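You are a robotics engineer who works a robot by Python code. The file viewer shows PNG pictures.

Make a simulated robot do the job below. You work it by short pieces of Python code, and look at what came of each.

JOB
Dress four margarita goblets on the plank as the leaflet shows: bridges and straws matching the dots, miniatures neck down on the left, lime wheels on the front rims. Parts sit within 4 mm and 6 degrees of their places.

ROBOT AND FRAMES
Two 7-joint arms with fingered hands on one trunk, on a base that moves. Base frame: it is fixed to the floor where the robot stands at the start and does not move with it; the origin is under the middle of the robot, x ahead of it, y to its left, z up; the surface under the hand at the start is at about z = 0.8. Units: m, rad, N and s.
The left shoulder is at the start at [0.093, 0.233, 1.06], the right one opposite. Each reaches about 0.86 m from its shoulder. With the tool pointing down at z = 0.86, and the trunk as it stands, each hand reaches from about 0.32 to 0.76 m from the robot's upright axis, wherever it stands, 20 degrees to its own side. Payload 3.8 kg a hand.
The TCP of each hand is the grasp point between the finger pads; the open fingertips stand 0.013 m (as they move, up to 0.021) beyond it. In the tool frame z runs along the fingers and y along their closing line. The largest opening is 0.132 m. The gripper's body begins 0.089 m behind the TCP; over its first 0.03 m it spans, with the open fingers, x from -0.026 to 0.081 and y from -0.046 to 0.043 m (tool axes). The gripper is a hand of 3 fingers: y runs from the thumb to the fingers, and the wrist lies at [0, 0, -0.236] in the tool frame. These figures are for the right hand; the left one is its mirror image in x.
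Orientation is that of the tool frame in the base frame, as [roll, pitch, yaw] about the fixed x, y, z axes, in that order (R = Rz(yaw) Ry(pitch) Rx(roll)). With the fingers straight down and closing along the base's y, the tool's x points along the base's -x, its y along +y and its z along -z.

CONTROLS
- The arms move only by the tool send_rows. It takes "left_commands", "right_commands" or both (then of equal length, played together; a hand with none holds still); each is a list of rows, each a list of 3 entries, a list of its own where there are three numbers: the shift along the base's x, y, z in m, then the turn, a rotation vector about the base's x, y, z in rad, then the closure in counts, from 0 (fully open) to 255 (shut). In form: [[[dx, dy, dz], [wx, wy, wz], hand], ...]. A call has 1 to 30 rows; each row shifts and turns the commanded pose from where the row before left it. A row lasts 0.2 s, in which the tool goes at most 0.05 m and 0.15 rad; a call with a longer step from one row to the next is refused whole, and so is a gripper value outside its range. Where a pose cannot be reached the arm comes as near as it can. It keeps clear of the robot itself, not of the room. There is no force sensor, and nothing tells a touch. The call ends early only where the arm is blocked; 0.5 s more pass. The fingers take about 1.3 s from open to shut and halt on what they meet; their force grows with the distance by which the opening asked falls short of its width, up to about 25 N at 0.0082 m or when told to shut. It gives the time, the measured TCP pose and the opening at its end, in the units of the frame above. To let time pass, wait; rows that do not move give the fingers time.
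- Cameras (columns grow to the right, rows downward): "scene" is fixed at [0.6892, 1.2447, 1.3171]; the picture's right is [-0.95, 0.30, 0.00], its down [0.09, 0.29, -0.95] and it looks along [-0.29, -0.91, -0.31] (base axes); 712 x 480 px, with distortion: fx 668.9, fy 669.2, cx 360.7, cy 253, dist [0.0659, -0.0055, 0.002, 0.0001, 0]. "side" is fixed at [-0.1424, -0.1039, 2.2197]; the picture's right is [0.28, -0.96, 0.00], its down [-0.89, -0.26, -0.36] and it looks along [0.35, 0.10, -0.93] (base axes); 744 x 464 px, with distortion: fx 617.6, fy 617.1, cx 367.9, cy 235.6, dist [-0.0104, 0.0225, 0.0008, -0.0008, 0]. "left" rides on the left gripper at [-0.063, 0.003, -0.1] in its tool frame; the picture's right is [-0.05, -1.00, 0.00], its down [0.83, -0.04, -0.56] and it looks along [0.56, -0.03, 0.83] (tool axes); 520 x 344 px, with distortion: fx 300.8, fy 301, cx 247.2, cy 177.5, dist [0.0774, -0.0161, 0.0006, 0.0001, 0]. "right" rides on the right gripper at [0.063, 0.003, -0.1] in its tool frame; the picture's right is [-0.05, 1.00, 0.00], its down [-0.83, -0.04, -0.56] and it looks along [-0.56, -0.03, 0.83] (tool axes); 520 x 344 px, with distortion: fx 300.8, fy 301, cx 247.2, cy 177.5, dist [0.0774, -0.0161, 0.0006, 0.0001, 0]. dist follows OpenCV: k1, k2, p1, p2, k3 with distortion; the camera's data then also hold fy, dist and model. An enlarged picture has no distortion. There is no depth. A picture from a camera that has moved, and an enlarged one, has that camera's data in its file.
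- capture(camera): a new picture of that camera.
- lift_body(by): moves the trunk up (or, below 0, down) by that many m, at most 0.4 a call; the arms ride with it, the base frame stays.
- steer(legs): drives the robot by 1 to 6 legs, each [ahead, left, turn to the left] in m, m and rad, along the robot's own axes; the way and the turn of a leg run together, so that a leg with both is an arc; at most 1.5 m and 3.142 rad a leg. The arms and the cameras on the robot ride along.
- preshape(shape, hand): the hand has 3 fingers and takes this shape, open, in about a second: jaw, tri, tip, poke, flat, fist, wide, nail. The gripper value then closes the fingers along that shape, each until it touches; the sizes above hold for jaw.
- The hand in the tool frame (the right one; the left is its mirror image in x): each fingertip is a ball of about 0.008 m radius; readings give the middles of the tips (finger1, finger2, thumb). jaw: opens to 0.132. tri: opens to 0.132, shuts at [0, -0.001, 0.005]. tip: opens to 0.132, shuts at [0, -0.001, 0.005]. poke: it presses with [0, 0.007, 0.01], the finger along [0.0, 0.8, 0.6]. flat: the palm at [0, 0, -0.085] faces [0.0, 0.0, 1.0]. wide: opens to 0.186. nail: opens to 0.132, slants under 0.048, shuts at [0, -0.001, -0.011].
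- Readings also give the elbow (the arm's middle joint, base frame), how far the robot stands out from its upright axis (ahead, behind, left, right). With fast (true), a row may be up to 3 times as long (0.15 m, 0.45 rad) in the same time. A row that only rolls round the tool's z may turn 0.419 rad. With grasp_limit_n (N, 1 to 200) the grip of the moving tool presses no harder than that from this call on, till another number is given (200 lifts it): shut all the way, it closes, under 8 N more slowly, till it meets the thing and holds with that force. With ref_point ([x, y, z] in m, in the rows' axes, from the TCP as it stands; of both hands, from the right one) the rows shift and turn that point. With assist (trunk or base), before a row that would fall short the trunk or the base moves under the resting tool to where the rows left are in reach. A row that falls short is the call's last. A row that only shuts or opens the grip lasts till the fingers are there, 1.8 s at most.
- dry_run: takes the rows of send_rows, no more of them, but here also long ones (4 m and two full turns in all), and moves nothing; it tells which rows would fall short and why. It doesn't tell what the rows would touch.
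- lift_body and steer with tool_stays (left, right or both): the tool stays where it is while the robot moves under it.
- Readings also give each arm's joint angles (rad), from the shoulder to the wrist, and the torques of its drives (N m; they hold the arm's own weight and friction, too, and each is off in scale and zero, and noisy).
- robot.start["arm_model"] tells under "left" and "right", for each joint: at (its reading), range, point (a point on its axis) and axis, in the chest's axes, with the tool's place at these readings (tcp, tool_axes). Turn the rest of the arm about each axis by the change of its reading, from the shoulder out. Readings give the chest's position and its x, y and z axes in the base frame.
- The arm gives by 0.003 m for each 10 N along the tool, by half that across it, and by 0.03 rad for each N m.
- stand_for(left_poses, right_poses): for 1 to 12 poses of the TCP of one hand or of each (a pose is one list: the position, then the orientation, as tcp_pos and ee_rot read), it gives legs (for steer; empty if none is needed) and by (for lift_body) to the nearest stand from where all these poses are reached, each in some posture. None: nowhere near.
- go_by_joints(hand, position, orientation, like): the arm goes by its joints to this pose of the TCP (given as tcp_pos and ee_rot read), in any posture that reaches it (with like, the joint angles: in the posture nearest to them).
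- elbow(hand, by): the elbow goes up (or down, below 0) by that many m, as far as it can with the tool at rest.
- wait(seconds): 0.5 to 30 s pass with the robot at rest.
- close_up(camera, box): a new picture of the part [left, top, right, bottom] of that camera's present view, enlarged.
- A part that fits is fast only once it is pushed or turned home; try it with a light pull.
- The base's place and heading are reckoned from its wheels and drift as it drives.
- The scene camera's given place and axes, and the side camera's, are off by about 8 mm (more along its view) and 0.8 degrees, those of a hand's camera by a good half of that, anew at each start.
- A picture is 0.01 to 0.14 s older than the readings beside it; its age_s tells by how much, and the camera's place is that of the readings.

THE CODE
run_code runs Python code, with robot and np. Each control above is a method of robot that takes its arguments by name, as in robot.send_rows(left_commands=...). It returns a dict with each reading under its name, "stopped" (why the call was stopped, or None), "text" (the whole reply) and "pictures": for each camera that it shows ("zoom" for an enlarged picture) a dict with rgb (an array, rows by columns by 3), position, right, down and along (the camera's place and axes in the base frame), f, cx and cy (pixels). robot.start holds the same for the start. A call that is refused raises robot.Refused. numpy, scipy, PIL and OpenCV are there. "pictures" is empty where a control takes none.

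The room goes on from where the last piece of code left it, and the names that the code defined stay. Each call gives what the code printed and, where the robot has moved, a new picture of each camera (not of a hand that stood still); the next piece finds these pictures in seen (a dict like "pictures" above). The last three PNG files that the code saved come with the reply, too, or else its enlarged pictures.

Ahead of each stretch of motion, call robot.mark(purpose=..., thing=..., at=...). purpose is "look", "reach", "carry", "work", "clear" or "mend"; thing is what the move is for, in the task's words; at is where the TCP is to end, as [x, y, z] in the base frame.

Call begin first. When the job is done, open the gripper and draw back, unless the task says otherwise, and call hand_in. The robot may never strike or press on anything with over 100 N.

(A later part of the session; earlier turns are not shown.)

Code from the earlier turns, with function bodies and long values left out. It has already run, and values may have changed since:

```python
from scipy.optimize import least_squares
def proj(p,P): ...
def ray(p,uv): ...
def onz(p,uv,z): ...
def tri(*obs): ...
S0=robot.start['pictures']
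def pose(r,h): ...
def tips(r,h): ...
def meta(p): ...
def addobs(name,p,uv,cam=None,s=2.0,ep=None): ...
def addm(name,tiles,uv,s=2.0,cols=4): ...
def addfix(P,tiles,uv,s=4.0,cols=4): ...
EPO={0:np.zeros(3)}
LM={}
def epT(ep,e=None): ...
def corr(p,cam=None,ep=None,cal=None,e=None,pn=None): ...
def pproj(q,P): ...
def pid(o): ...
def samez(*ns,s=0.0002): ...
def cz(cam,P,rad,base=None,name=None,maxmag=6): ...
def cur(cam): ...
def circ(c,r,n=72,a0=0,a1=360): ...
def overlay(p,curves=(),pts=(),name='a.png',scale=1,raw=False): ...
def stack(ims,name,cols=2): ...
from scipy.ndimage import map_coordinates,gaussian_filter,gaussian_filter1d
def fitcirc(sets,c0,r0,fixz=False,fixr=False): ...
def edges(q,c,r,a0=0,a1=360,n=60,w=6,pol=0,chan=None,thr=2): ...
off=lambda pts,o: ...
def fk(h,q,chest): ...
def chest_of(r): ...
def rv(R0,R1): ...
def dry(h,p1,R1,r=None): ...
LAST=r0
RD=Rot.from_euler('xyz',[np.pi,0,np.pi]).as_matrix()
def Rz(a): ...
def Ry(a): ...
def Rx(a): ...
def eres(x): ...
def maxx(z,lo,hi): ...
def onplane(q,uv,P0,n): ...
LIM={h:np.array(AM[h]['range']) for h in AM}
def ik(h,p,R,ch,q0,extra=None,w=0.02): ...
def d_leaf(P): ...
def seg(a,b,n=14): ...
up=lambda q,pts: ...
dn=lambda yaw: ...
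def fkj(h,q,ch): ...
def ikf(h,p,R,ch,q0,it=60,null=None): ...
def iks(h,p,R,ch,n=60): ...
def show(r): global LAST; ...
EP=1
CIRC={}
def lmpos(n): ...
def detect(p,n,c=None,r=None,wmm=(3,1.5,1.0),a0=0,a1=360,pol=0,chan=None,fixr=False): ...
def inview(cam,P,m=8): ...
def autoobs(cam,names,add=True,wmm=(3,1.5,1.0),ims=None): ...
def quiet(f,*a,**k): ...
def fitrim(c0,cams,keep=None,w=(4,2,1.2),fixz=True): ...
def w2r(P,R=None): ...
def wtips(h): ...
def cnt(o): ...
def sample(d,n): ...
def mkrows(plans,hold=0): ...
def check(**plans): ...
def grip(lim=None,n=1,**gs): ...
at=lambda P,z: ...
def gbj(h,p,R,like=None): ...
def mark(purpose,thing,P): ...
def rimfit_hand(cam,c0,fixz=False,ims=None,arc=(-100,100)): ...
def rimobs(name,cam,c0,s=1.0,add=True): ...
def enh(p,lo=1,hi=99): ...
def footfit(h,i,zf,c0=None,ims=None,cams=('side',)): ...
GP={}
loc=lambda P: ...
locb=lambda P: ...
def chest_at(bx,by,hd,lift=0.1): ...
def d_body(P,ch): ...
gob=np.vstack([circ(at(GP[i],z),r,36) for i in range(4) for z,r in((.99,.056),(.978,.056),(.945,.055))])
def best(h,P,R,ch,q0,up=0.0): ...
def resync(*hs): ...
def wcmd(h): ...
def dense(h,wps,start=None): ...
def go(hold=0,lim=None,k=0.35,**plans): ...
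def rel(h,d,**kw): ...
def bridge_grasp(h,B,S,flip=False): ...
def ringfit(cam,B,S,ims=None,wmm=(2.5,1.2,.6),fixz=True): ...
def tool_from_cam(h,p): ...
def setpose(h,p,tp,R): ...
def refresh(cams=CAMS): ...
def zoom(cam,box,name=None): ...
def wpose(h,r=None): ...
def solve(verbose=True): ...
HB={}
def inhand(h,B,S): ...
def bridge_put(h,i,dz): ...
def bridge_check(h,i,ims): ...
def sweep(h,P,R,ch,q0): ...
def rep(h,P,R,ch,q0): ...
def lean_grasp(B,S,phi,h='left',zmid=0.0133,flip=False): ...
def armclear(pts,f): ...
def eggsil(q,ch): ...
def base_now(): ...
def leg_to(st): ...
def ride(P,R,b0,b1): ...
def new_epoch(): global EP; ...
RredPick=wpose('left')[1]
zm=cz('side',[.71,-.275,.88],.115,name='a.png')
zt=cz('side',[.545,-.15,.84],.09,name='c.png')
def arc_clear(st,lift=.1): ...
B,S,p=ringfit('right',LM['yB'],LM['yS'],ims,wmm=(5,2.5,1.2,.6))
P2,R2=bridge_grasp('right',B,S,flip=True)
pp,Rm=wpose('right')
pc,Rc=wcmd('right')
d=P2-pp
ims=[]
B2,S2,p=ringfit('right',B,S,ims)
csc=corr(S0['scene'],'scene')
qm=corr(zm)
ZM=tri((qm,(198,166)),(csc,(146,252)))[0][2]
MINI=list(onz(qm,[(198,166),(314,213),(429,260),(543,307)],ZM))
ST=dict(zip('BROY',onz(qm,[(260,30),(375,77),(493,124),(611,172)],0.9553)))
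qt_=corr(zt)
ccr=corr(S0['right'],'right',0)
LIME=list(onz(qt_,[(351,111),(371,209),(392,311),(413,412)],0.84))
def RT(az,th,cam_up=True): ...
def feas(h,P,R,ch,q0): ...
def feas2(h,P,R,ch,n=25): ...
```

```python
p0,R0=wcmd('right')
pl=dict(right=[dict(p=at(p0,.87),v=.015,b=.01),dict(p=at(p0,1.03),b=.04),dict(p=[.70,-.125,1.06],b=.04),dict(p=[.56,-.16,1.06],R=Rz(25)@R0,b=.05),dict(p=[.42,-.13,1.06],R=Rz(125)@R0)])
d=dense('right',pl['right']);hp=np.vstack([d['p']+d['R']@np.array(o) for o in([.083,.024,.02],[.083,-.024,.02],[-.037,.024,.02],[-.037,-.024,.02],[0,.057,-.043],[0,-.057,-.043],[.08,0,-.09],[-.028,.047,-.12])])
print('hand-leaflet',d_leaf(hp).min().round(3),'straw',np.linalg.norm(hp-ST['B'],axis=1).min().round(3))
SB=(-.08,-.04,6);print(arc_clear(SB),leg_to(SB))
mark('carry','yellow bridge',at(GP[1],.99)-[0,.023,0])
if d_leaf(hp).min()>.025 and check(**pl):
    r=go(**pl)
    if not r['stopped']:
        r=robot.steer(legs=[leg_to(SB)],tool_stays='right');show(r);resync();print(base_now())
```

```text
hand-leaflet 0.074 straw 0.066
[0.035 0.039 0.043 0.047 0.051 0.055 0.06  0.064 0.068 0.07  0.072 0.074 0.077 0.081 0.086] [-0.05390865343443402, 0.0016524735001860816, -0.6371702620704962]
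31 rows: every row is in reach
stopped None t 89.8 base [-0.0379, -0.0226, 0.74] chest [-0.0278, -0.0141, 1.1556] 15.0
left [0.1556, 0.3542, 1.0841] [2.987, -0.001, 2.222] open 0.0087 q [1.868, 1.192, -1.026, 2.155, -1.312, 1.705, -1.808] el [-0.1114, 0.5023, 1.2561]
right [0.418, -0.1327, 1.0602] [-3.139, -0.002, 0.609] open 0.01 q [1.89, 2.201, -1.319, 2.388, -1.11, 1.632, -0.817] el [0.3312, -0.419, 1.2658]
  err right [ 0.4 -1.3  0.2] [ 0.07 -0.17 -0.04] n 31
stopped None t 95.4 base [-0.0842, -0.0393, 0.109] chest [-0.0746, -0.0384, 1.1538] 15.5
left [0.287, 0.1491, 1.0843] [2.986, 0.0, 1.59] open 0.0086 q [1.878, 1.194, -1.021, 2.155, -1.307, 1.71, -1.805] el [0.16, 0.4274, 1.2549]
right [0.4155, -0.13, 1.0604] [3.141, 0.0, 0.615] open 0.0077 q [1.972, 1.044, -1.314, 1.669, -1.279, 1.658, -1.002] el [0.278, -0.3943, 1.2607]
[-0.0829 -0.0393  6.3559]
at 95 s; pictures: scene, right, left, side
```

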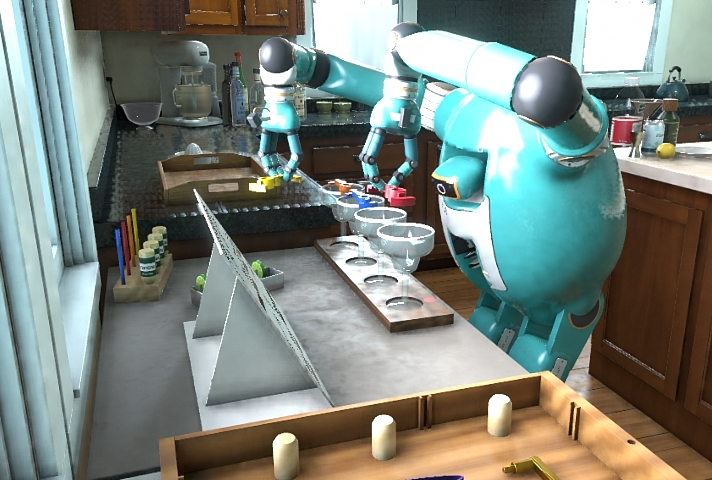

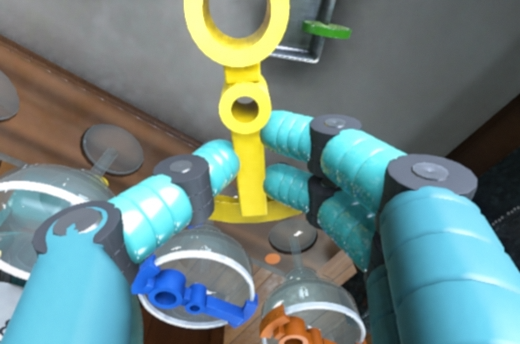

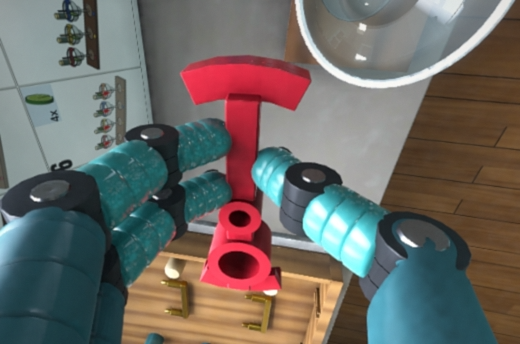

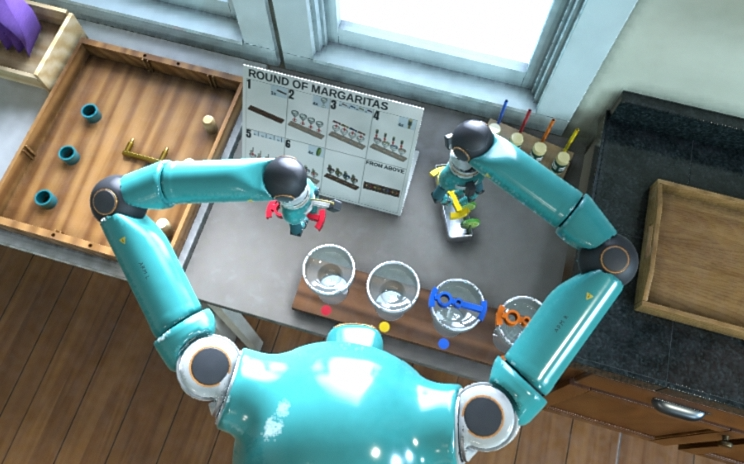

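```python
new_epoch();EPO[EP]=EPO[2].copy()
LM['oB2']=np.array([.2271,-.303,.99]);LM['oS2']=np.array([.2275,-.332,.99]);CIRC['oB2']=(LM['oB2'],.0098);CIRC['oS2']=(LM['oS2'],.0047)
samez('bB2','oB2','oS2',s=.0004)
autoobs('side',['oB2','oS2','bB2','bS2'],wmm=(2,1))
ims=[];autoobs('right',['bB2','oB2','dotO'],wmm=(4,2,1.2),ims=ims)
solve(False)
autoobs('right',['bS2'],wmm=(2,1),ims=ims)
c,e,n=fitrim(GP[0],['scene','side'],fixz=False,w=(2,1.2,1));print(c,e,n,GP[0]);GP[0]=c
c,e,n=fitrim(GP[1],['scene','side'],fixz=False,w=(2,1.2,1));print(c,e,n,GP[1]);GP[1]=c
print(rimfit_hand('left',GP[0]))
pp,Rm=wpose('left');b,s=HB['left'];B,S,p=ringfit('left',pp+Rm@b,pp+Rm@s,ims);print(Rm.T@(B-pp)-b,Rm.T@(S-pp)-s)
ims.append(overlay(cz('scene',pp+Rm@s,.06),[circ(B,.0098,24),circ(S,.0047,16),circ(B-[0,0,.019],.015,36)],name=None))
stack(ims,'a.png',3)
```

```text
side oB2 d [ 0.6 -1.8] r 0.0098 e 0.03 60 ok
side oS2 d [ 0.8 -1.9] r 0.0047 e 0.02 60 ok
side bB2 d [ 0.2 -0. ] r 0.0097 e 0.04 60 ok
side bS2 d [ 0. -0.] r 0.0047 e 0.02 60 ok
right bB2 d [-0.1  0. ] r 0.0099 e 0.01 60 ok
right dotO d [-0.3  0.2] r 0.0121 e 0.01 60 ok
rms 0.335
scene [ 0.0007 -0.0089 -0.0066  0.007   0.0018  0.0098] 
side [ 0.0001  0.0017 -0.004   0.0004  0.0007  0.0001] 
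left [ 0.0016 -0.0013  0.0037  0.0002 -0.0048  0.0073] 
right [-0.0007  0.0016  0.0016  0.0036  0.0009  0.0066] 
ep 1 [0.0008 0.0001 0.0013] [0.0006 0.0008 0.0015]
ep 2 [0.0018 0.0007 0.0044] [0.0008 0.001  0.0023]
ep 3 [ 0.0019  0.0013 -0.    ] [0.0021 0.0027 0.0297]
ep 4 [0.0016 0.0006 0.006 ] [0.0027 0.0012 0.0062]
right bS2 d [ 0.  -0.1] r 0.0048 e 0.01 60 ok
[0.2258 0.0886 0.9776] 0.11347330515768256 [60, 60] [0.2257 0.0885 0.978 ]
[ 0.2268 -0.0529  0.9776] 0.12185416100815505 [60, 60] [ 0.2268 -0.0529  0.9775]
(array([0.2253, 0.0886, 0.9761]), 0.07526842571947784)
   left [0.2872 0.203  1.0849] r 9.84 e 0.12 58
   left [0.2883 0.1739 1.0849] r 4.76 e 0.04 60
   spacing 29.12
[-0.0002  0.0001  0.    ] [-0.0001  0.0003  0.    ]
at 95 s; pictures: none, as the robot has not moved
```

```python
def bridge_put2(h,i,dz,R0):
    b,s=HB[h];u=R0@(b-s);a=np.degrees(np.arctan2(u[1],u[0]));R=Rz(90-a)@R0
    return at(GP[i],GP[i][2]+0.0125+dz)-R@s,R
P,R=bridge_put2('left',0,0.011,RredPick);print(P)
pl=dict(left=[dict(p=at(P,1.03),R=R,b=.025,v=.03),dict(p=P,v=.012)])
mark('carry','red bridge',P-[0,0,.011])
if check(**pl): go(**pl)
refresh();ims=[];B,S,c=bridge_check('left',0,ims);stack(ims,'a.png')
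```

```text
[0.2247 0.0656 1.0005]
9 rows: every row is in reach
stopped None t 97.6 base [-0.0842, -0.0393, 0.109] chest [-0.0746, -0.0379, 1.1523] 15.7
left [0.2231, 0.0654, 1.0009] [2.991, 0.001, 1.556] open 0.0089 q [1.861, 0.923, -1.152, 2.379, -1.471, 1.599, -1.395] el [0.2185, 0.3633, 1.2282]
right [0.4155, -0.1298, 1.0608] [3.141, -0.002, 0.615] open 0.0077 q [1.979, 1.045, -1.312, 1.672, -1.278, 1.662, -0.998] el [0.2802, -0.3942, 1.263]
  err left [-0.3  0.3  0.4] [-0.22  0.19  0.06] n 9
   left [0.2259 0.1177 1.0008] r 9.72 e 0.13 60
   left [0.2259 0.0891 1.001 ] r 4.72 e 0.05 60
   spacing 28.58
rim [0.2248 0.0887 0.9776] 0.26 [0.2248 0.0887 0.9776] S-rim mm [ 1.1  0.4 23.4] [ 1.1  0.4 23.4] yaw -0.0
slip [-0.9  0.4  0.1] [-0.3  0.3  0. ]
at 98 s; pictures: scene, left, side, a.png
```

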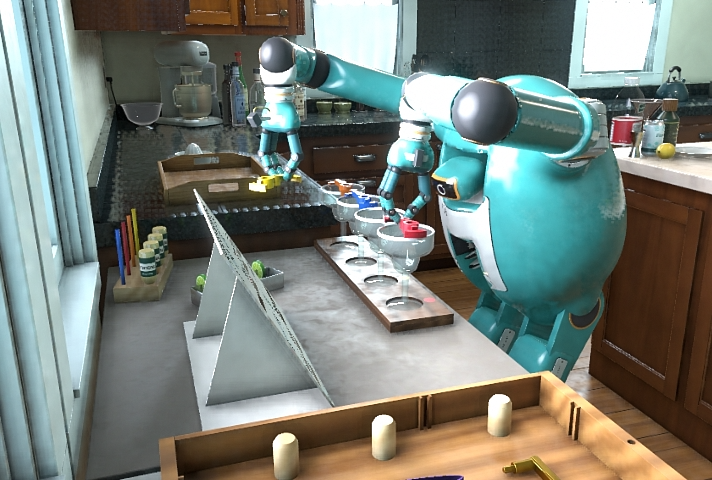

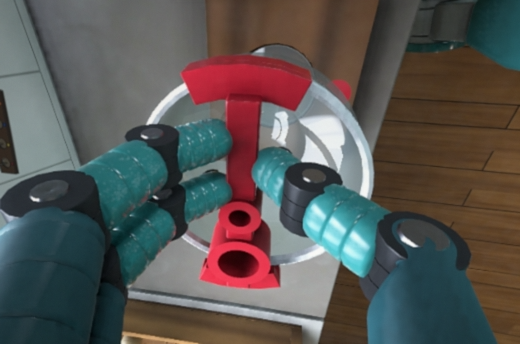

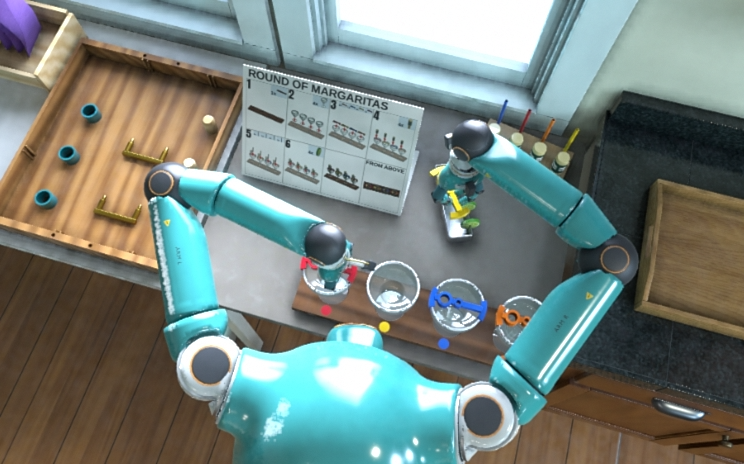

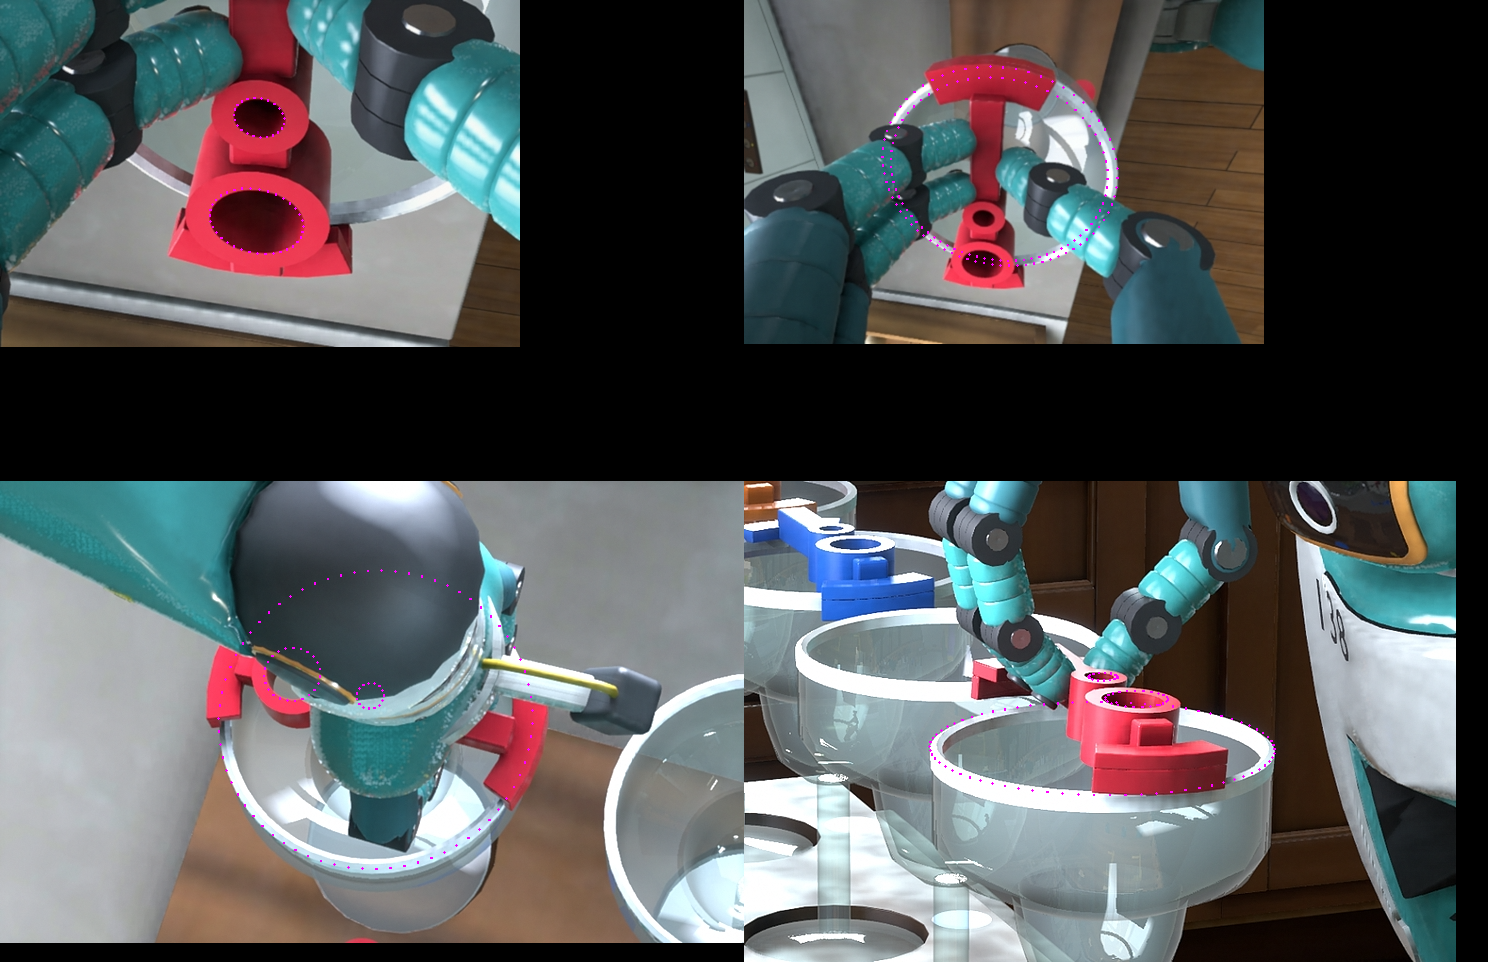

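```python
mark('carry','red bridge',wcmd('left')[0]-[0,0,.0125])
go(k=0,left=[rel('left',[-.0008,-.0004,-.002],v=.003,b=.001),rel('left',[-.0008,-.0004,-.0128],v=.004)])
refresh();ims=[];B,S,c=bridge_check('left',0,ims);stack(ims,'a.png')
```

```text
stopped None t 98.7 base [-0.0842, -0.0393, 0.109] chest [-0.0746, -0.0379, 1.1523] 15.7
left [0.2224, 0.0647, 0.9888] [2.987, -0.005, 1.558] open 0.0092 q [1.845, 0.909, -1.175, 2.388, -1.506, 1.597, -1.379] el [0.2195, 0.3614, 1.2164]
right [0.4156, -0.1298, 1.0604] [3.141, 0.0, 0.615] open 0.009 q [1.979, 1.045, -1.312, 1.672, -1.279, 1.66, -0.998] el [0.2802, -0.3942, 1.263]
  err left [-0.1 -0.1  0.9] [ 0.2  -0.11  0.15] n 4
   left [0.2249 0.1176 0.9898] r 9.92 e 0.02 60
   left [0.2249 0.0883 0.9897] r 4.78 e 0.01 60
   spacing 29.26
rim [0.224  0.0878 0.977 ] 0.17 [0.2241 0.0876 0.9776] S-rim mm [ 0.9  0.5 12.8] [ 0.8  0.8 12.2] yaw -0.1
slip [0.3 1.  0.2] [0.3 0.9 0.1]
at 99 s; pictures: scene, left, side, a.png
```

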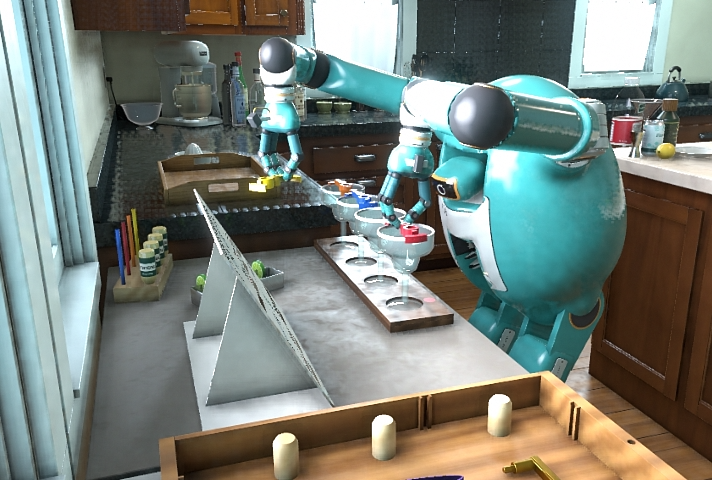

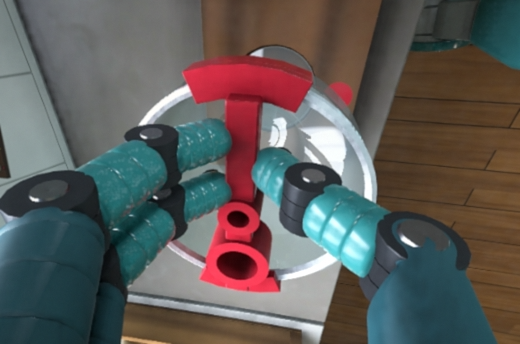

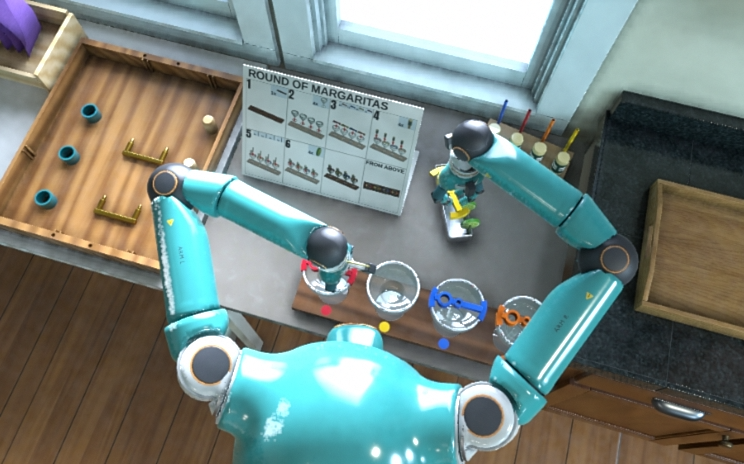

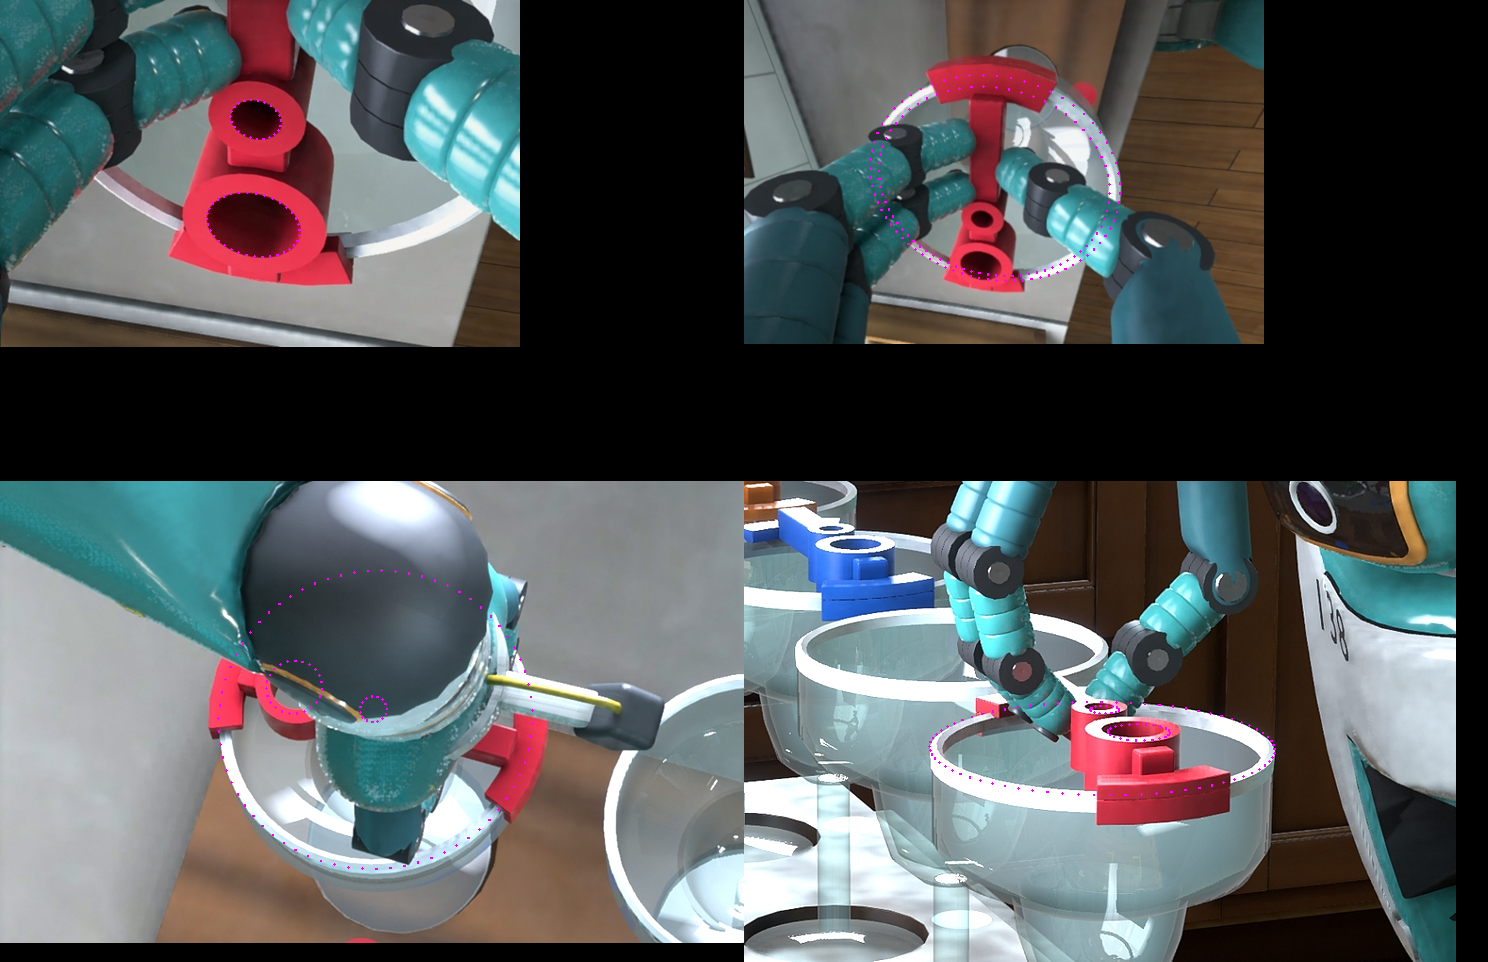

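```python
mark('clear','red bridge',[.22,.38,1.03])
go(k=0,left=[rel('left',[0,0,.001],v=.002,g=cnt(.02))],hold=1)
refresh(['right'])
pp,Rm=wpose('right');b,s=HB['right'];B,S,p=ringfit('right',pp+Rm@b,pp+Rm@s);print(Rm.T@(B-pp)-b,Rm.T@(S-pp)-s)
P,R=bridge_put2('right',1,0.011,Rz(270)@RD);print(P)
p0=wcmd('left')[0]
pl=dict(left=[dict(p=at(p0,1.045),b=.025,v=.025),dict(p=[.22,.38,1.04],R=Rz(-70)@RD)],
        right=[dict(p=[.33,-.10,1.05],R=Rz(-15)@R,b=.05,v=.02),dict(p=at(P,1.035),R=R,b=.025,v=.025),dict(p=P,v=.012)])
rows,smp=mkrows(pl);print(np.linalg.norm(smp['left'][0]-smp['right'][0],axis=1).round(2))
mark('carry','yellow bridge',P-[0,0,.011])
if check(**pl): go(**pl)
refresh();ims=[];B,S,c=bridge_check('right',1,ims);stack(ims,'a.png')
```

```text
stopped None t 99.5 base [-0.0842, -0.0393, 0.109] chest [-0.0745, -0.0379, 1.1522] 15.7
left [0.2224, 0.0663, 0.9885] [2.989, -0.007, 1.558] open 0.0162 q [1.845, 0.913, -1.173, 2.391, -1.504, 1.597, -1.379] el [0.2191, 0.3631, 1.2193]
right [0.4156, -0.1298, 1.0601] [3.141, 0.0, 0.615] open 0.009 q [1.979, 1.045, -1.312, 1.672, -1.278, 1.662, -0.998] el [0.2802, -0.3942, 1.263]
  err left [-0.1  1.5 -0.4] [0.32 0.   0.15] n 2
   right [ 0.4613 -0.0973  1.0609] r 9.85 e 0.16 31
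   right [ 0.4377 -0.1148  1.0609] r 4.7 e 0.04 60
   spacing 29.32
[ 0.0005 -0.0005  0.    ] [ 0.     -0.0004 -0.    ]
[ 0.226  -0.076   1.0001]
[0.28 0.28 0.27 0.25 0.26 0.27 0.29 0.31 0.33 0.36 0.38 0.41 0.43 0.45 0.46 0.46]
15 rows: every row is in reach
stopped None t 103.0 base [-0.0842, -0.0393, 0.109] chest [-0.0749, -0.038, 1.1528] 15.6
left [0.2205, 0.3791, 1.0411] [3.135, 0.002, 1.912] open 0.0211 q [1.515, 1.909, -1.018, 2.143, -1.201, 1.583, -2.257] el [-0.0482, 0.5088, 1.2632]
right [0.2242, -0.0775, 1.0] [-3.139, -0.003, 1.552] open 0.0091 q [1.925, 0.948, -1.241, 2.309, -1.309, 1.517, -1.225] el [0.2945, -0.3699, 1.241]
  err left [-0.1 -0.5  1.1] [ 0.02 -0.39 -0.11] n 15
  err right [ 0.3 -1.  -0.1] [0.17 0.15 0.04] n 15
   right [ 0.2267 -0.025   1.001 ] r 9.69 e 0.1 31
   right [ 0.2268 -0.0539  1.001 ] r 4.69 e 0.02 60
   spacing 28.86
Traceback (most recent call last):
  File "code43", line 21, in bridge_check
    c,e=rimfit_hand(h,GP[i],ims=None);c2,e2=rimfit_hand(h,GP[i],fixz=True)
                                            ~~~~~~~~~~~^^^^^^^^^^^^^^^^^^^
  File "code25", line 9, in rimfit_hand
    c,r,e=fitcirc([(q,e1),(q,e2,-0.004)],c,r,fixz,True)
          ~~~~~~~^^^^^^^^^^^^^^^^^^^^^^^^^^^^^^^^^^^^^^
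  File "code11", line 14, in fitcirc
    s=least_squares(res,np.r_[c0,r0],x_scale=0.001,loss='soft_l1',f_scale=0.3,diff_step=1e-5)
  File "code11", line 10, in res
    i=np.argmin(((uv[:,None]-C[None,:-1])**2).sum(2),1);t=C[i+1]-C[i-1-(i==0)];t/=np.linalg.norm(t,axis=1)[:,None]
                  ~~~~~~~~~~^~~~~~~~~~~~
ValueError: operands could not be broadcast together with shapes (1,1,0) (1,360,2)
at 103 s; pictures: scene, right, left, side, 560_zoom.png, 567_zoom.png
```

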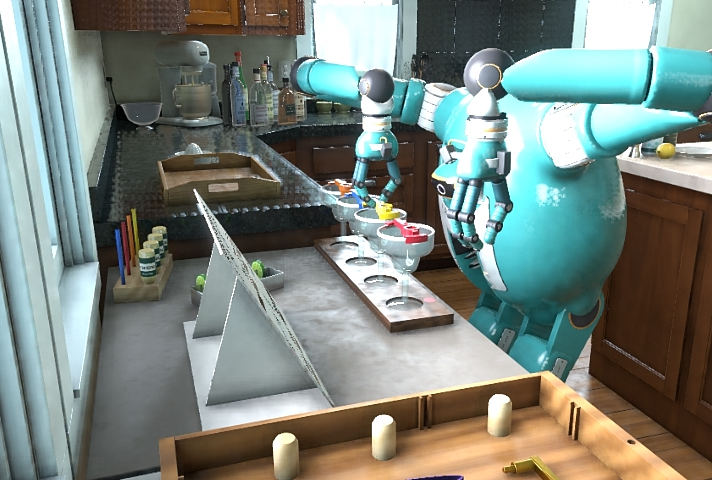

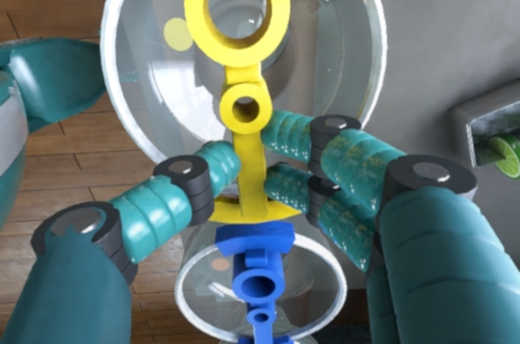

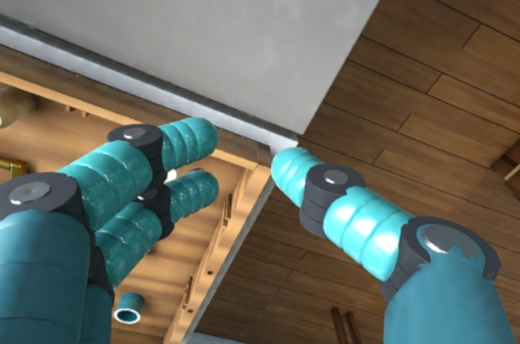

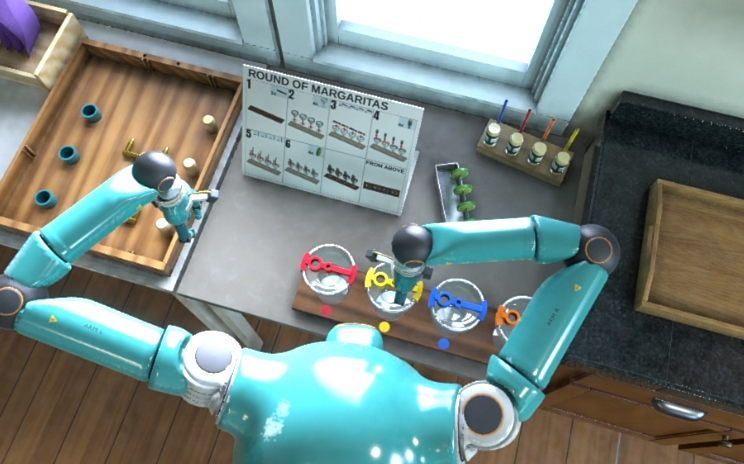

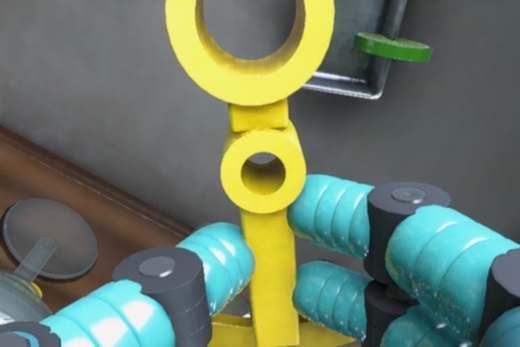

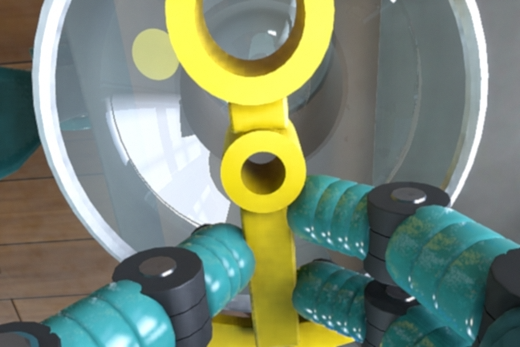

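```python
def rim_arcs(cam,c0,arcs,fixz=False,p=None):
    q=corr(p or cur(cam));c=np.array(c0,float)
    for ww in(6,3,2):
        ee=[edges(q,c,.0555,a,b,w=ww,pol=-1,thr=3,n=30) for a,b in arcs];ee=np.vstack([e for e in ee if len(e)])
        c,r,e=fitcirc([(q,ee)],c,.0555,fixz,True)
    return c,e,len(ee)
def y_check(ims):
    pp,Rm=wpose('right');b,s=HB['right'];B,S,p=ringfit('right',pp+Rm@b,pp+Rm@s)
    for fz in(False,True):
        c,e,n=rim_arcs('right',GP[1],[(140,225),(-35,40)],fz);print('rim',c,round(e,2),n,'S-rim',((S-c)*1000).round(1))
    B2,S2,p2=ringfit('side',B,S,wmm=(2,1,.8));print('side S-GP',((S2-GP[1])*1000).round(1),((B2-GP[1])*1000).round(1))
    for cam in('side','scene'): ims.append(overlay(cz(cam,at(GP[1],GP[1][2]+.008),0.068),[circ(GP[1],.0555),circ(S,.0047,16),circ(B,.0098,24)],name=None))
ims=[];y_check(ims);stack(ims,'a.png')
```

```text
right [ 0.2266 -0.025   1.001 ] r 9.73 e 0.02 31
   right [ 0.2268 -0.0539  1.001 ] r 4.69 e 0.02 60
   spacing 28.87
rim [ 0.2262 -0.0531  0.976 ] 0.07 46 S-rim [ 0.7 -0.7 24.9]
rim [ 0.227  -0.0526  0.9776] 0.12 25 S-rim [-0.1 -1.3 23.4]
   side [ 0.2273 -0.0247  1.001 ] r 9.69 e 0.03 60
   side [ 0.2271 -0.0539  1.001 ] r 4.67 e 0.27 33
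   spacing 29.22
side S-GP [ 0.3 -1.  23.4] [ 0.5 28.2 23.4]
at 103 s; pictures: a.png
```

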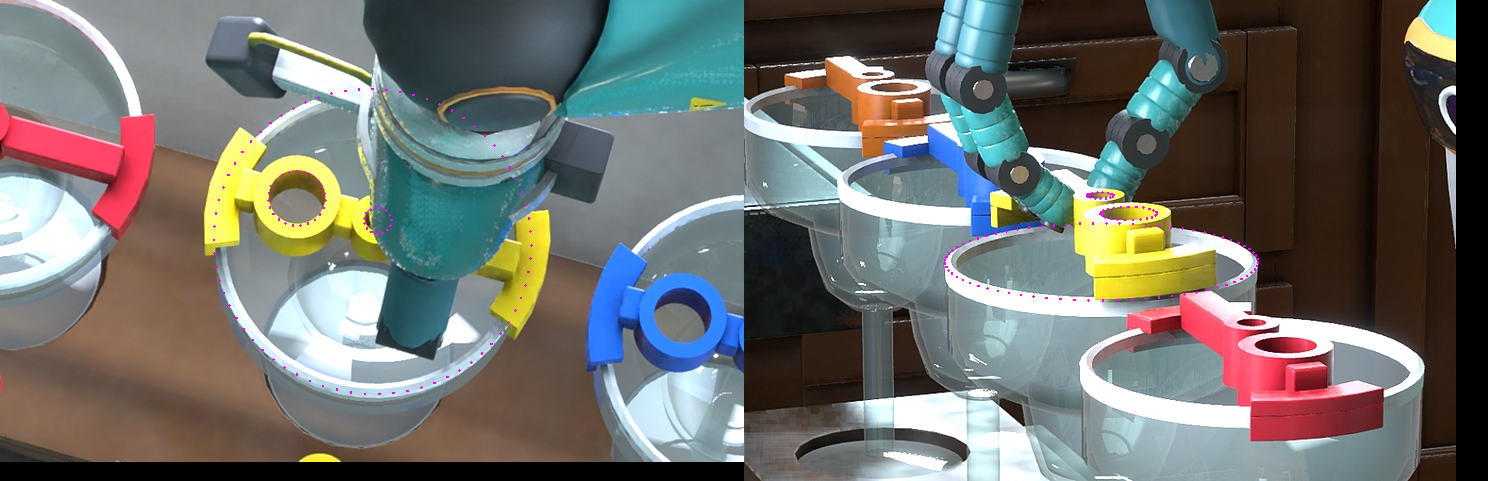

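```python
mark('carry','yellow bridge',wcmd('right')[0]-[0,0,.013])
go(k=0,right=[rel('right',[-.0004,.0009,-.002],v=.003,b=.001),rel('right',[-.0004,.0009,-.0132],v=.004)])
refresh();ims=[];y_check(ims);stack(ims,'a.png')
zm2=cz('scene',[.715,-.25,.88],.075,name='b.png')
```

```text
stopped None t 104.3 base [-0.0842, -0.0393, 0.109] chest [-0.0754, -0.0384, 1.1529] 15.6
left [0.2203, 0.3791, 1.0408] [3.135, 0.0, 1.911] open 0.0211 q [1.513, 1.909, -1.018, 2.143, -1.203, 1.583, -2.257] el [-0.0482, 0.5088, 1.2632]
right [0.2239, -0.0734, 0.9882] [-3.14, -0.005, 1.552] open 0.0081 q [1.904, 0.934, -1.257, 2.314, -1.346, 1.504, -1.215] el [0.2942, -0.3657, 1.237]
  err right [0.3 2.5 1.3] [0.23 0.04 0.02] n 4
   right [ 0.2262 -0.0216  0.9897] r 9.83 e 0.02 30
   right [ 0.2264 -0.0507  0.9896] r 4.72 e 0.01 60
   spacing 29.09
rim [ 0.2264 -0.0515  0.9758] 0.05 44 S-rim [-0.   0.8 13.8]
rim [ 0.2264 -0.053   0.9776] 0.31 20 S-rim [ 0.   2.3 12. ]
   side [ 0.227  -0.0227  0.9897] r 9.74 e 0.02 60
   side [ 0.227  -0.052   0.9896] r 4.94 e 0.14 37
   spacing 29.33
side S-GP [ 0.2  0.9 12. ] [ 0.2 30.2 12.1]
at 104 s; pictures: scene, right, side, a.png, b.png
```

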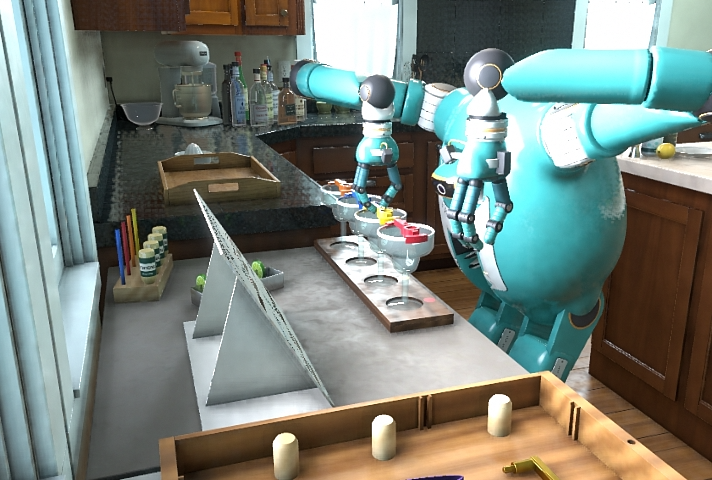

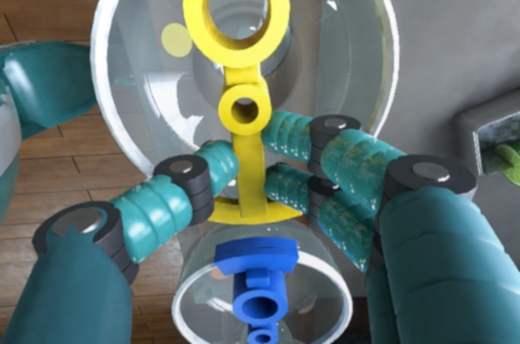

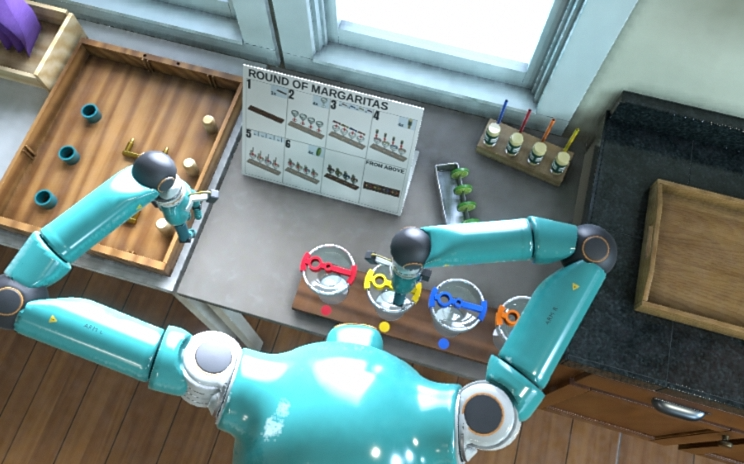

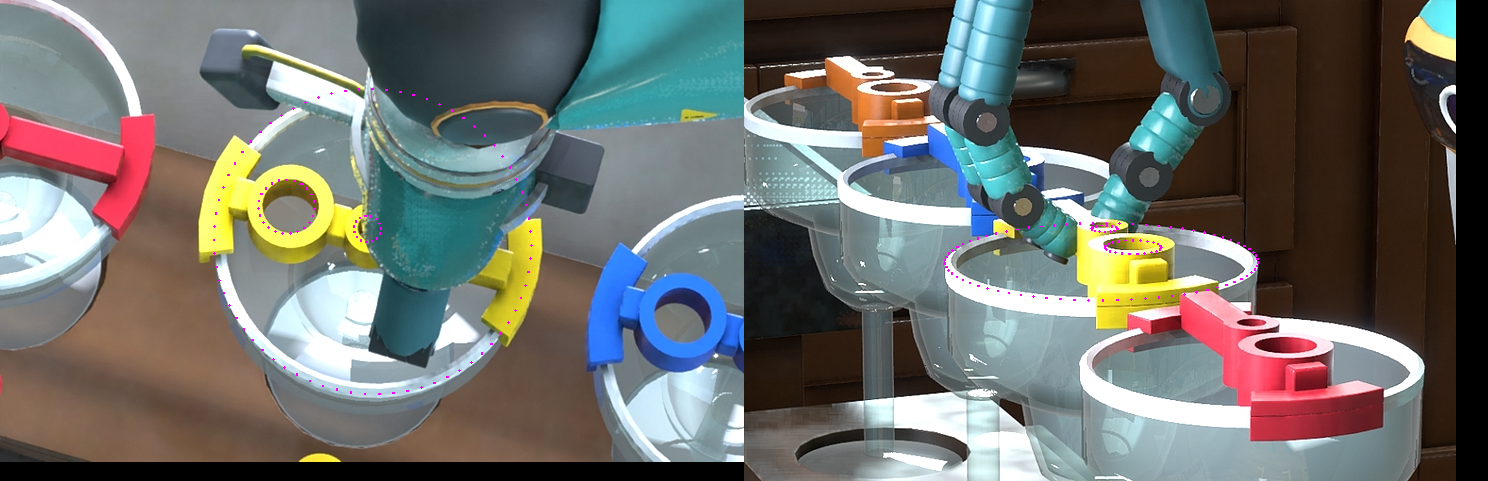

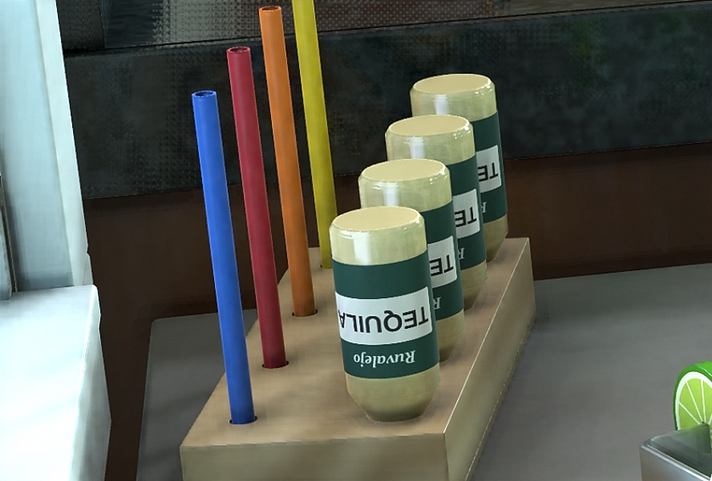

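```python
def gray(p,chan=None):
    g=p['rgb'].astype(float)
    return gaussian_filter(g,(0.8,0.8,0))
def side_edges(q,A,B,r,n=24,w=6,thr=2.0,sides=(-1,1),img=None):
    "silhouette edge points of cylinder A-B; colour gradient"
    g=gray(q) if img is None else img;u=(B-A)/np.linalg.norm(B-A);out=[];s=np.arange(-w,w+.01,.25)
    for sg in sides:
        for t in np.linspace(0,1,n):
            P=A+t*(B-A);v=P-q['position'];v-=u*(v@u);D=np.linalg.norm(v);v/=D;nn=np.cross(u,v)*sg
            E=P+r*(nn*np.sqrt(1-(r/D)**2)-v*r/D);a,b=proj(q,[E,E+u*1e-3]);tt=(b-a)/np.linalg.norm(b-a);N=np.array([tt[1],-tt[0]])
            X=a+s[:,None]*N
            if X.min()<2 or X[:,0].max()>g.shape[1]-3 or X[:,1].max()>g.shape[0]-3: continue
            pr=np.array([map_coordinates(g[...,k],[X[:,1],X[:,0]],order=1) for k in range(3)]);d=np.linalg.norm(gaussian_filter1d(np.gradient(pr,axis=1)*4,2,axis=1),axis=0)
            i=np.argmax(d)
            if d[i]>thr and 0<i<len(s)-1: out.append(X[i])
    return np.array(out)
def fit_axis(sets,A,B,r,fixr=True,prior=0.02):
    "A,B: points on the axis at fixed heights; fits their xy"
    def res(x):
        a=np.r_[x[:2],A[2]];b=np.r_[x[2:4],B[2]];u=(b-a)/np.linalg.norm(b-a);out=[]
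        for q,uv,*rr in sets:
            if len(uv)==0: continue
            d=ray(q,uv);nn=np.cross(d,u);nn/=np.linalg.norm(nn,axis=1)[:,None]
            out.append((np.abs(nn@(a-q['position']))-(rr[0] if rr else (r if fixr else x[4])))*1000)
        return np.r_[np.concatenate(out),(x[:2]-A[:2])*1000*prior,(x[2:4]-B[:2])*1000*prior,(x[4]-r)*10]
    s=least_squares(res,np.r_[A[:2],B[:2],r],x_scale=.001,loss='cauchy',f_scale=.2)
    return np.r_[s.x[:2],A[2]],np.r_[s.x[2:4],B[2]],(r if fixr else s.x[4]),float(np.median(np.abs(s.fun[:-5])))
def cyl_curves(q,A,B,r):
    u=(B-A)/np.linalg.norm(B-A);v=A-q['position'];v-=u*(v@u);D=np.linalg.norm(v);v/=D;n=np.cross(u,v)
    return [seg(A+r*(sg*n*np.sqrt(1-(r/D)**2)-v*r/D),B+r*(sg*n*np.sqrt(1-(r/D)**2)-v*r/D),16) for sg in(1,-1)]
def track_cyl(views,A,B,r,ws=(2.5,1.2,.7),fixr=True,ims=None,prior=0.02):
    "views: list of (raw pic, t0, t1) fractions of A-B to use"
    qs=[(corr(v[0]),v[1],v[2],gray(v[0])) for v in views];A=np.array(A,float);B=np.array(B,float)
    for w in ws:
        sets=[]
        for q,t0,t1,g in qs:
            ppm=q['f']/(((A+B)/2-q['position'])@q['along'])/1000
            sets.append((q,side_edges(q,A+t0*(B-A),A+t1*(B-A),r,w=max(2,w*ppm),img=g)))
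        A,B,r,e=fit_axis(sets,A,B,r,fixr,prior)
    if ims is not None:
        for v,(q,*_) in zip(views,qs): ims.append(overlay(v[0],cyl_curves(q,A,B,r),name=None))
    return A,B,r,e
tilt=lambda A,B:np.degrees((A-B)[:2]/(A-B)[2]).round(1)
ims=[]
for k in range(4):
    A=at(MINI[k],.897);B=at(MINI[k],.848);vs=[(cz('side',(A+B)/2,.04),0,1),(cz('scene',(A+B)/2,.05),0,1 if k==0 else .2)]
    A,B,r,e=track_cyl(vs,A,B,.0143,fixr=False,ims=ims if k in(0,3) else None);print(k,A,B,round(r,4),round(e,2),tilt(A,B))
for c in 'BROY':
    A=at(ST[c],.95);B=at(ST[c],.88);vs=[(cz('side',(A+B)/2,.05),0,.9),(cz('scene',(A+B)/2,.055),0,1)]
    A,B,r,e=track_cyl(vs,A,B,.0036,fixr=False);print(c,A,B,round(r,4),round(e,2),tilt(A,B))
stack(ims,'a.png')
q=corr(zm2);print('rack top',onplane(q,[(243,421),(377,218)],ST['B'],[0.3,0.95,0]))
```

```text
0 [ 0.7069 -0.1814  0.897 ] [ 0.707  -0.1834  0.848 ] 0.0156 0.09 [-0.1  2.3]
1 [ 0.6977 -0.2442  0.897 ] [ 0.7025 -0.2431  0.848 ] 0.0139 0.11 [-5.5 -1.2]
2 [ 0.6863 -0.3024  0.897 ] [ 0.6906 -0.3021  0.848 ] 0.0146 0.13 [-5.  -0.4]
3 [ 0.6773 -0.3579  0.897 ] [ 0.6742 -0.3604  0.848 ] 0.0135 0.12 [3.6 2.9]
B [ 0.7583 -0.1921  0.95  ] [ 0.7585 -0.193   0.88  ] 0.004 0.04 [-0.1  0.8]
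R [ 0.7468 -0.2507  0.95  ] [ 0.7469 -0.251   0.88  ] 0.0031 0.03 [-0.1  0.2]
O [ 0.7372 -0.3101  0.95  ] [ 0.7373 -0.3101  0.88  ] 0.0041 0.05 [-0.1  0. ]
Y [ 0.7266 -0.3691  0.95  ] [ 0.7267 -0.3692  0.88  ] 0.0041 0.05 [-0.1  0.1]
rack top [[ 0.7586 -0.1923  0.8344]
 [ 0.7057 -0.1756  0.9094]]
at 104 s; pictures: a.png
```

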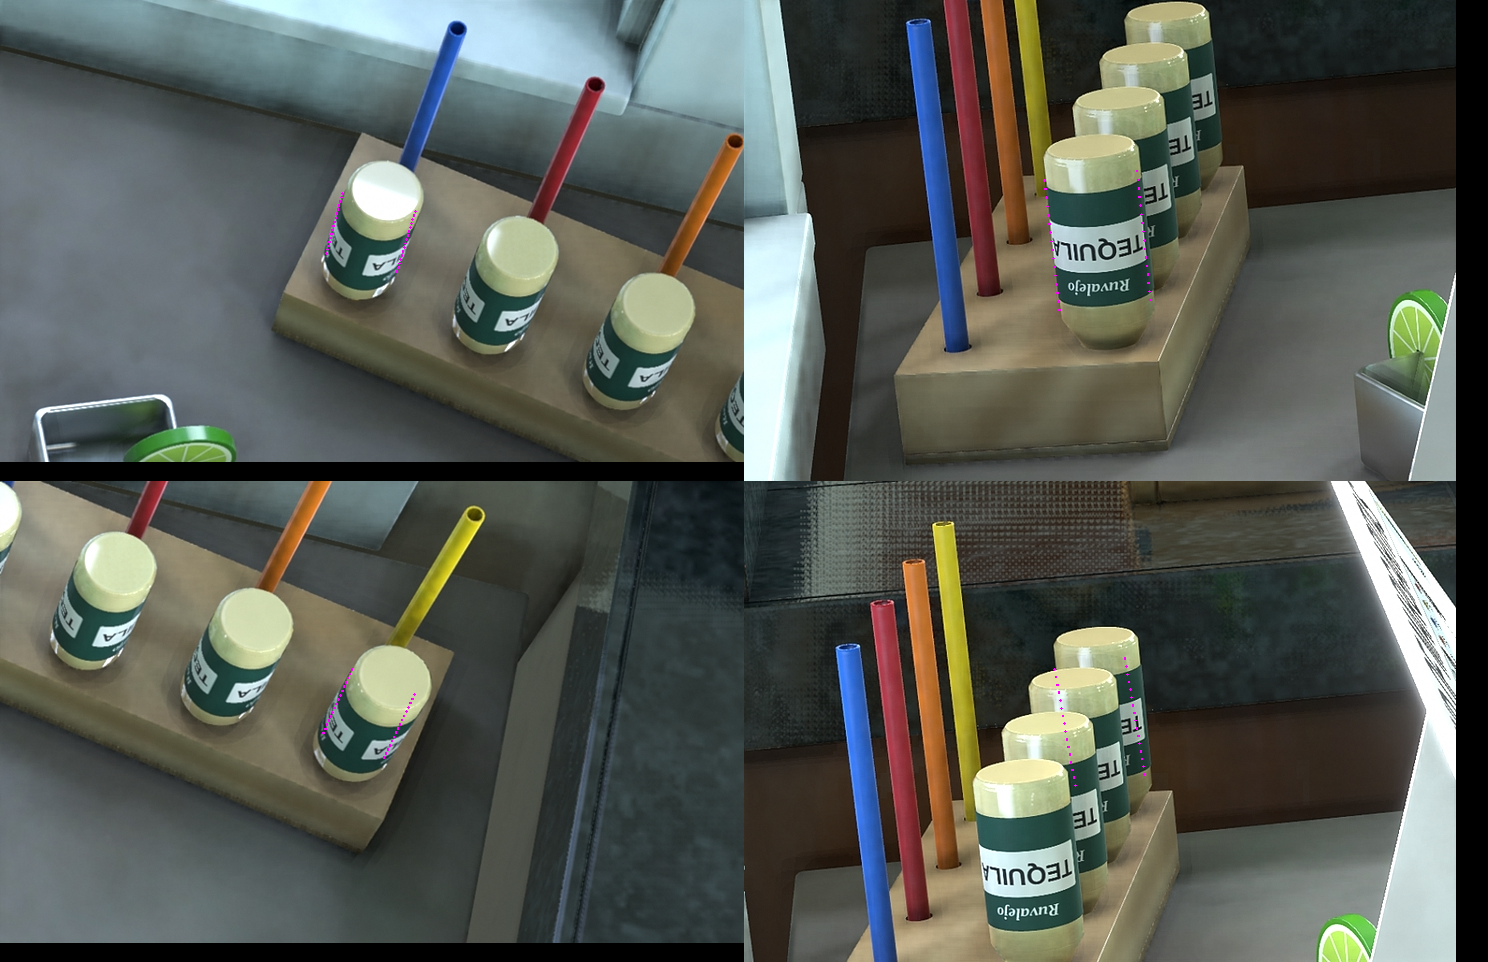

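```python
v1=cz('side',at(MINI[0],.88),.04);v2=cz('scene',at(MINI[0],.87),.05)
A,B,r,e=track_cyl([(v1,0,1),(v2,0,1)],at(MINI[0],.897),at(MINI[0],.85),.016,fixr=False,ws=(1.5,1,.6));print(A,B,r,e,tilt(A,B))
q=corr(v2);cs=[circ(at(A,z),rr,36) for z,rr in((.9065,.014),(.9035,.016),(.845,.016),(.8345,.0098))]
stack([overlay(v2,cs,name=None),overlay(v1,cs,name=None)],'a.png')
for k in range(1,4):
    A=at(MINI[k],.897);B=at(MINI[k],.848);vs=[(cz('side',(A+B)/2,.04),0,1),(cz('scene',(A+B)/2,.05),0,.1)]
    A,B,r,e=track_cyl(vs,A,B,.016,ws=(1.5,1,.6),prior=.2);print(k,A,B,round(r,4),round(e,2),tilt(A,B))
```

```text
[ 0.7069 -0.1826  0.897 ] [ 0.707  -0.1818  0.85  ] 0.015578658778015802 0.1192257663648888 [-0.2 -1. ]
1 [ 0.6979 -0.2418  0.897 ] [ 0.697  -0.2424  0.848 ] 0.016 0.15 [1.  0.7]
2 [ 0.6868 -0.301   0.897 ] [ 0.6873 -0.3018  0.848 ] 0.016 0.14 [-0.6  1. ]
3 [ 0.6765 -0.3606  0.897 ] [ 0.6776 -0.3601  0.848 ] 0.016 0.13 [-1.3 -0.5]
at 104 s; pictures: a.png
```

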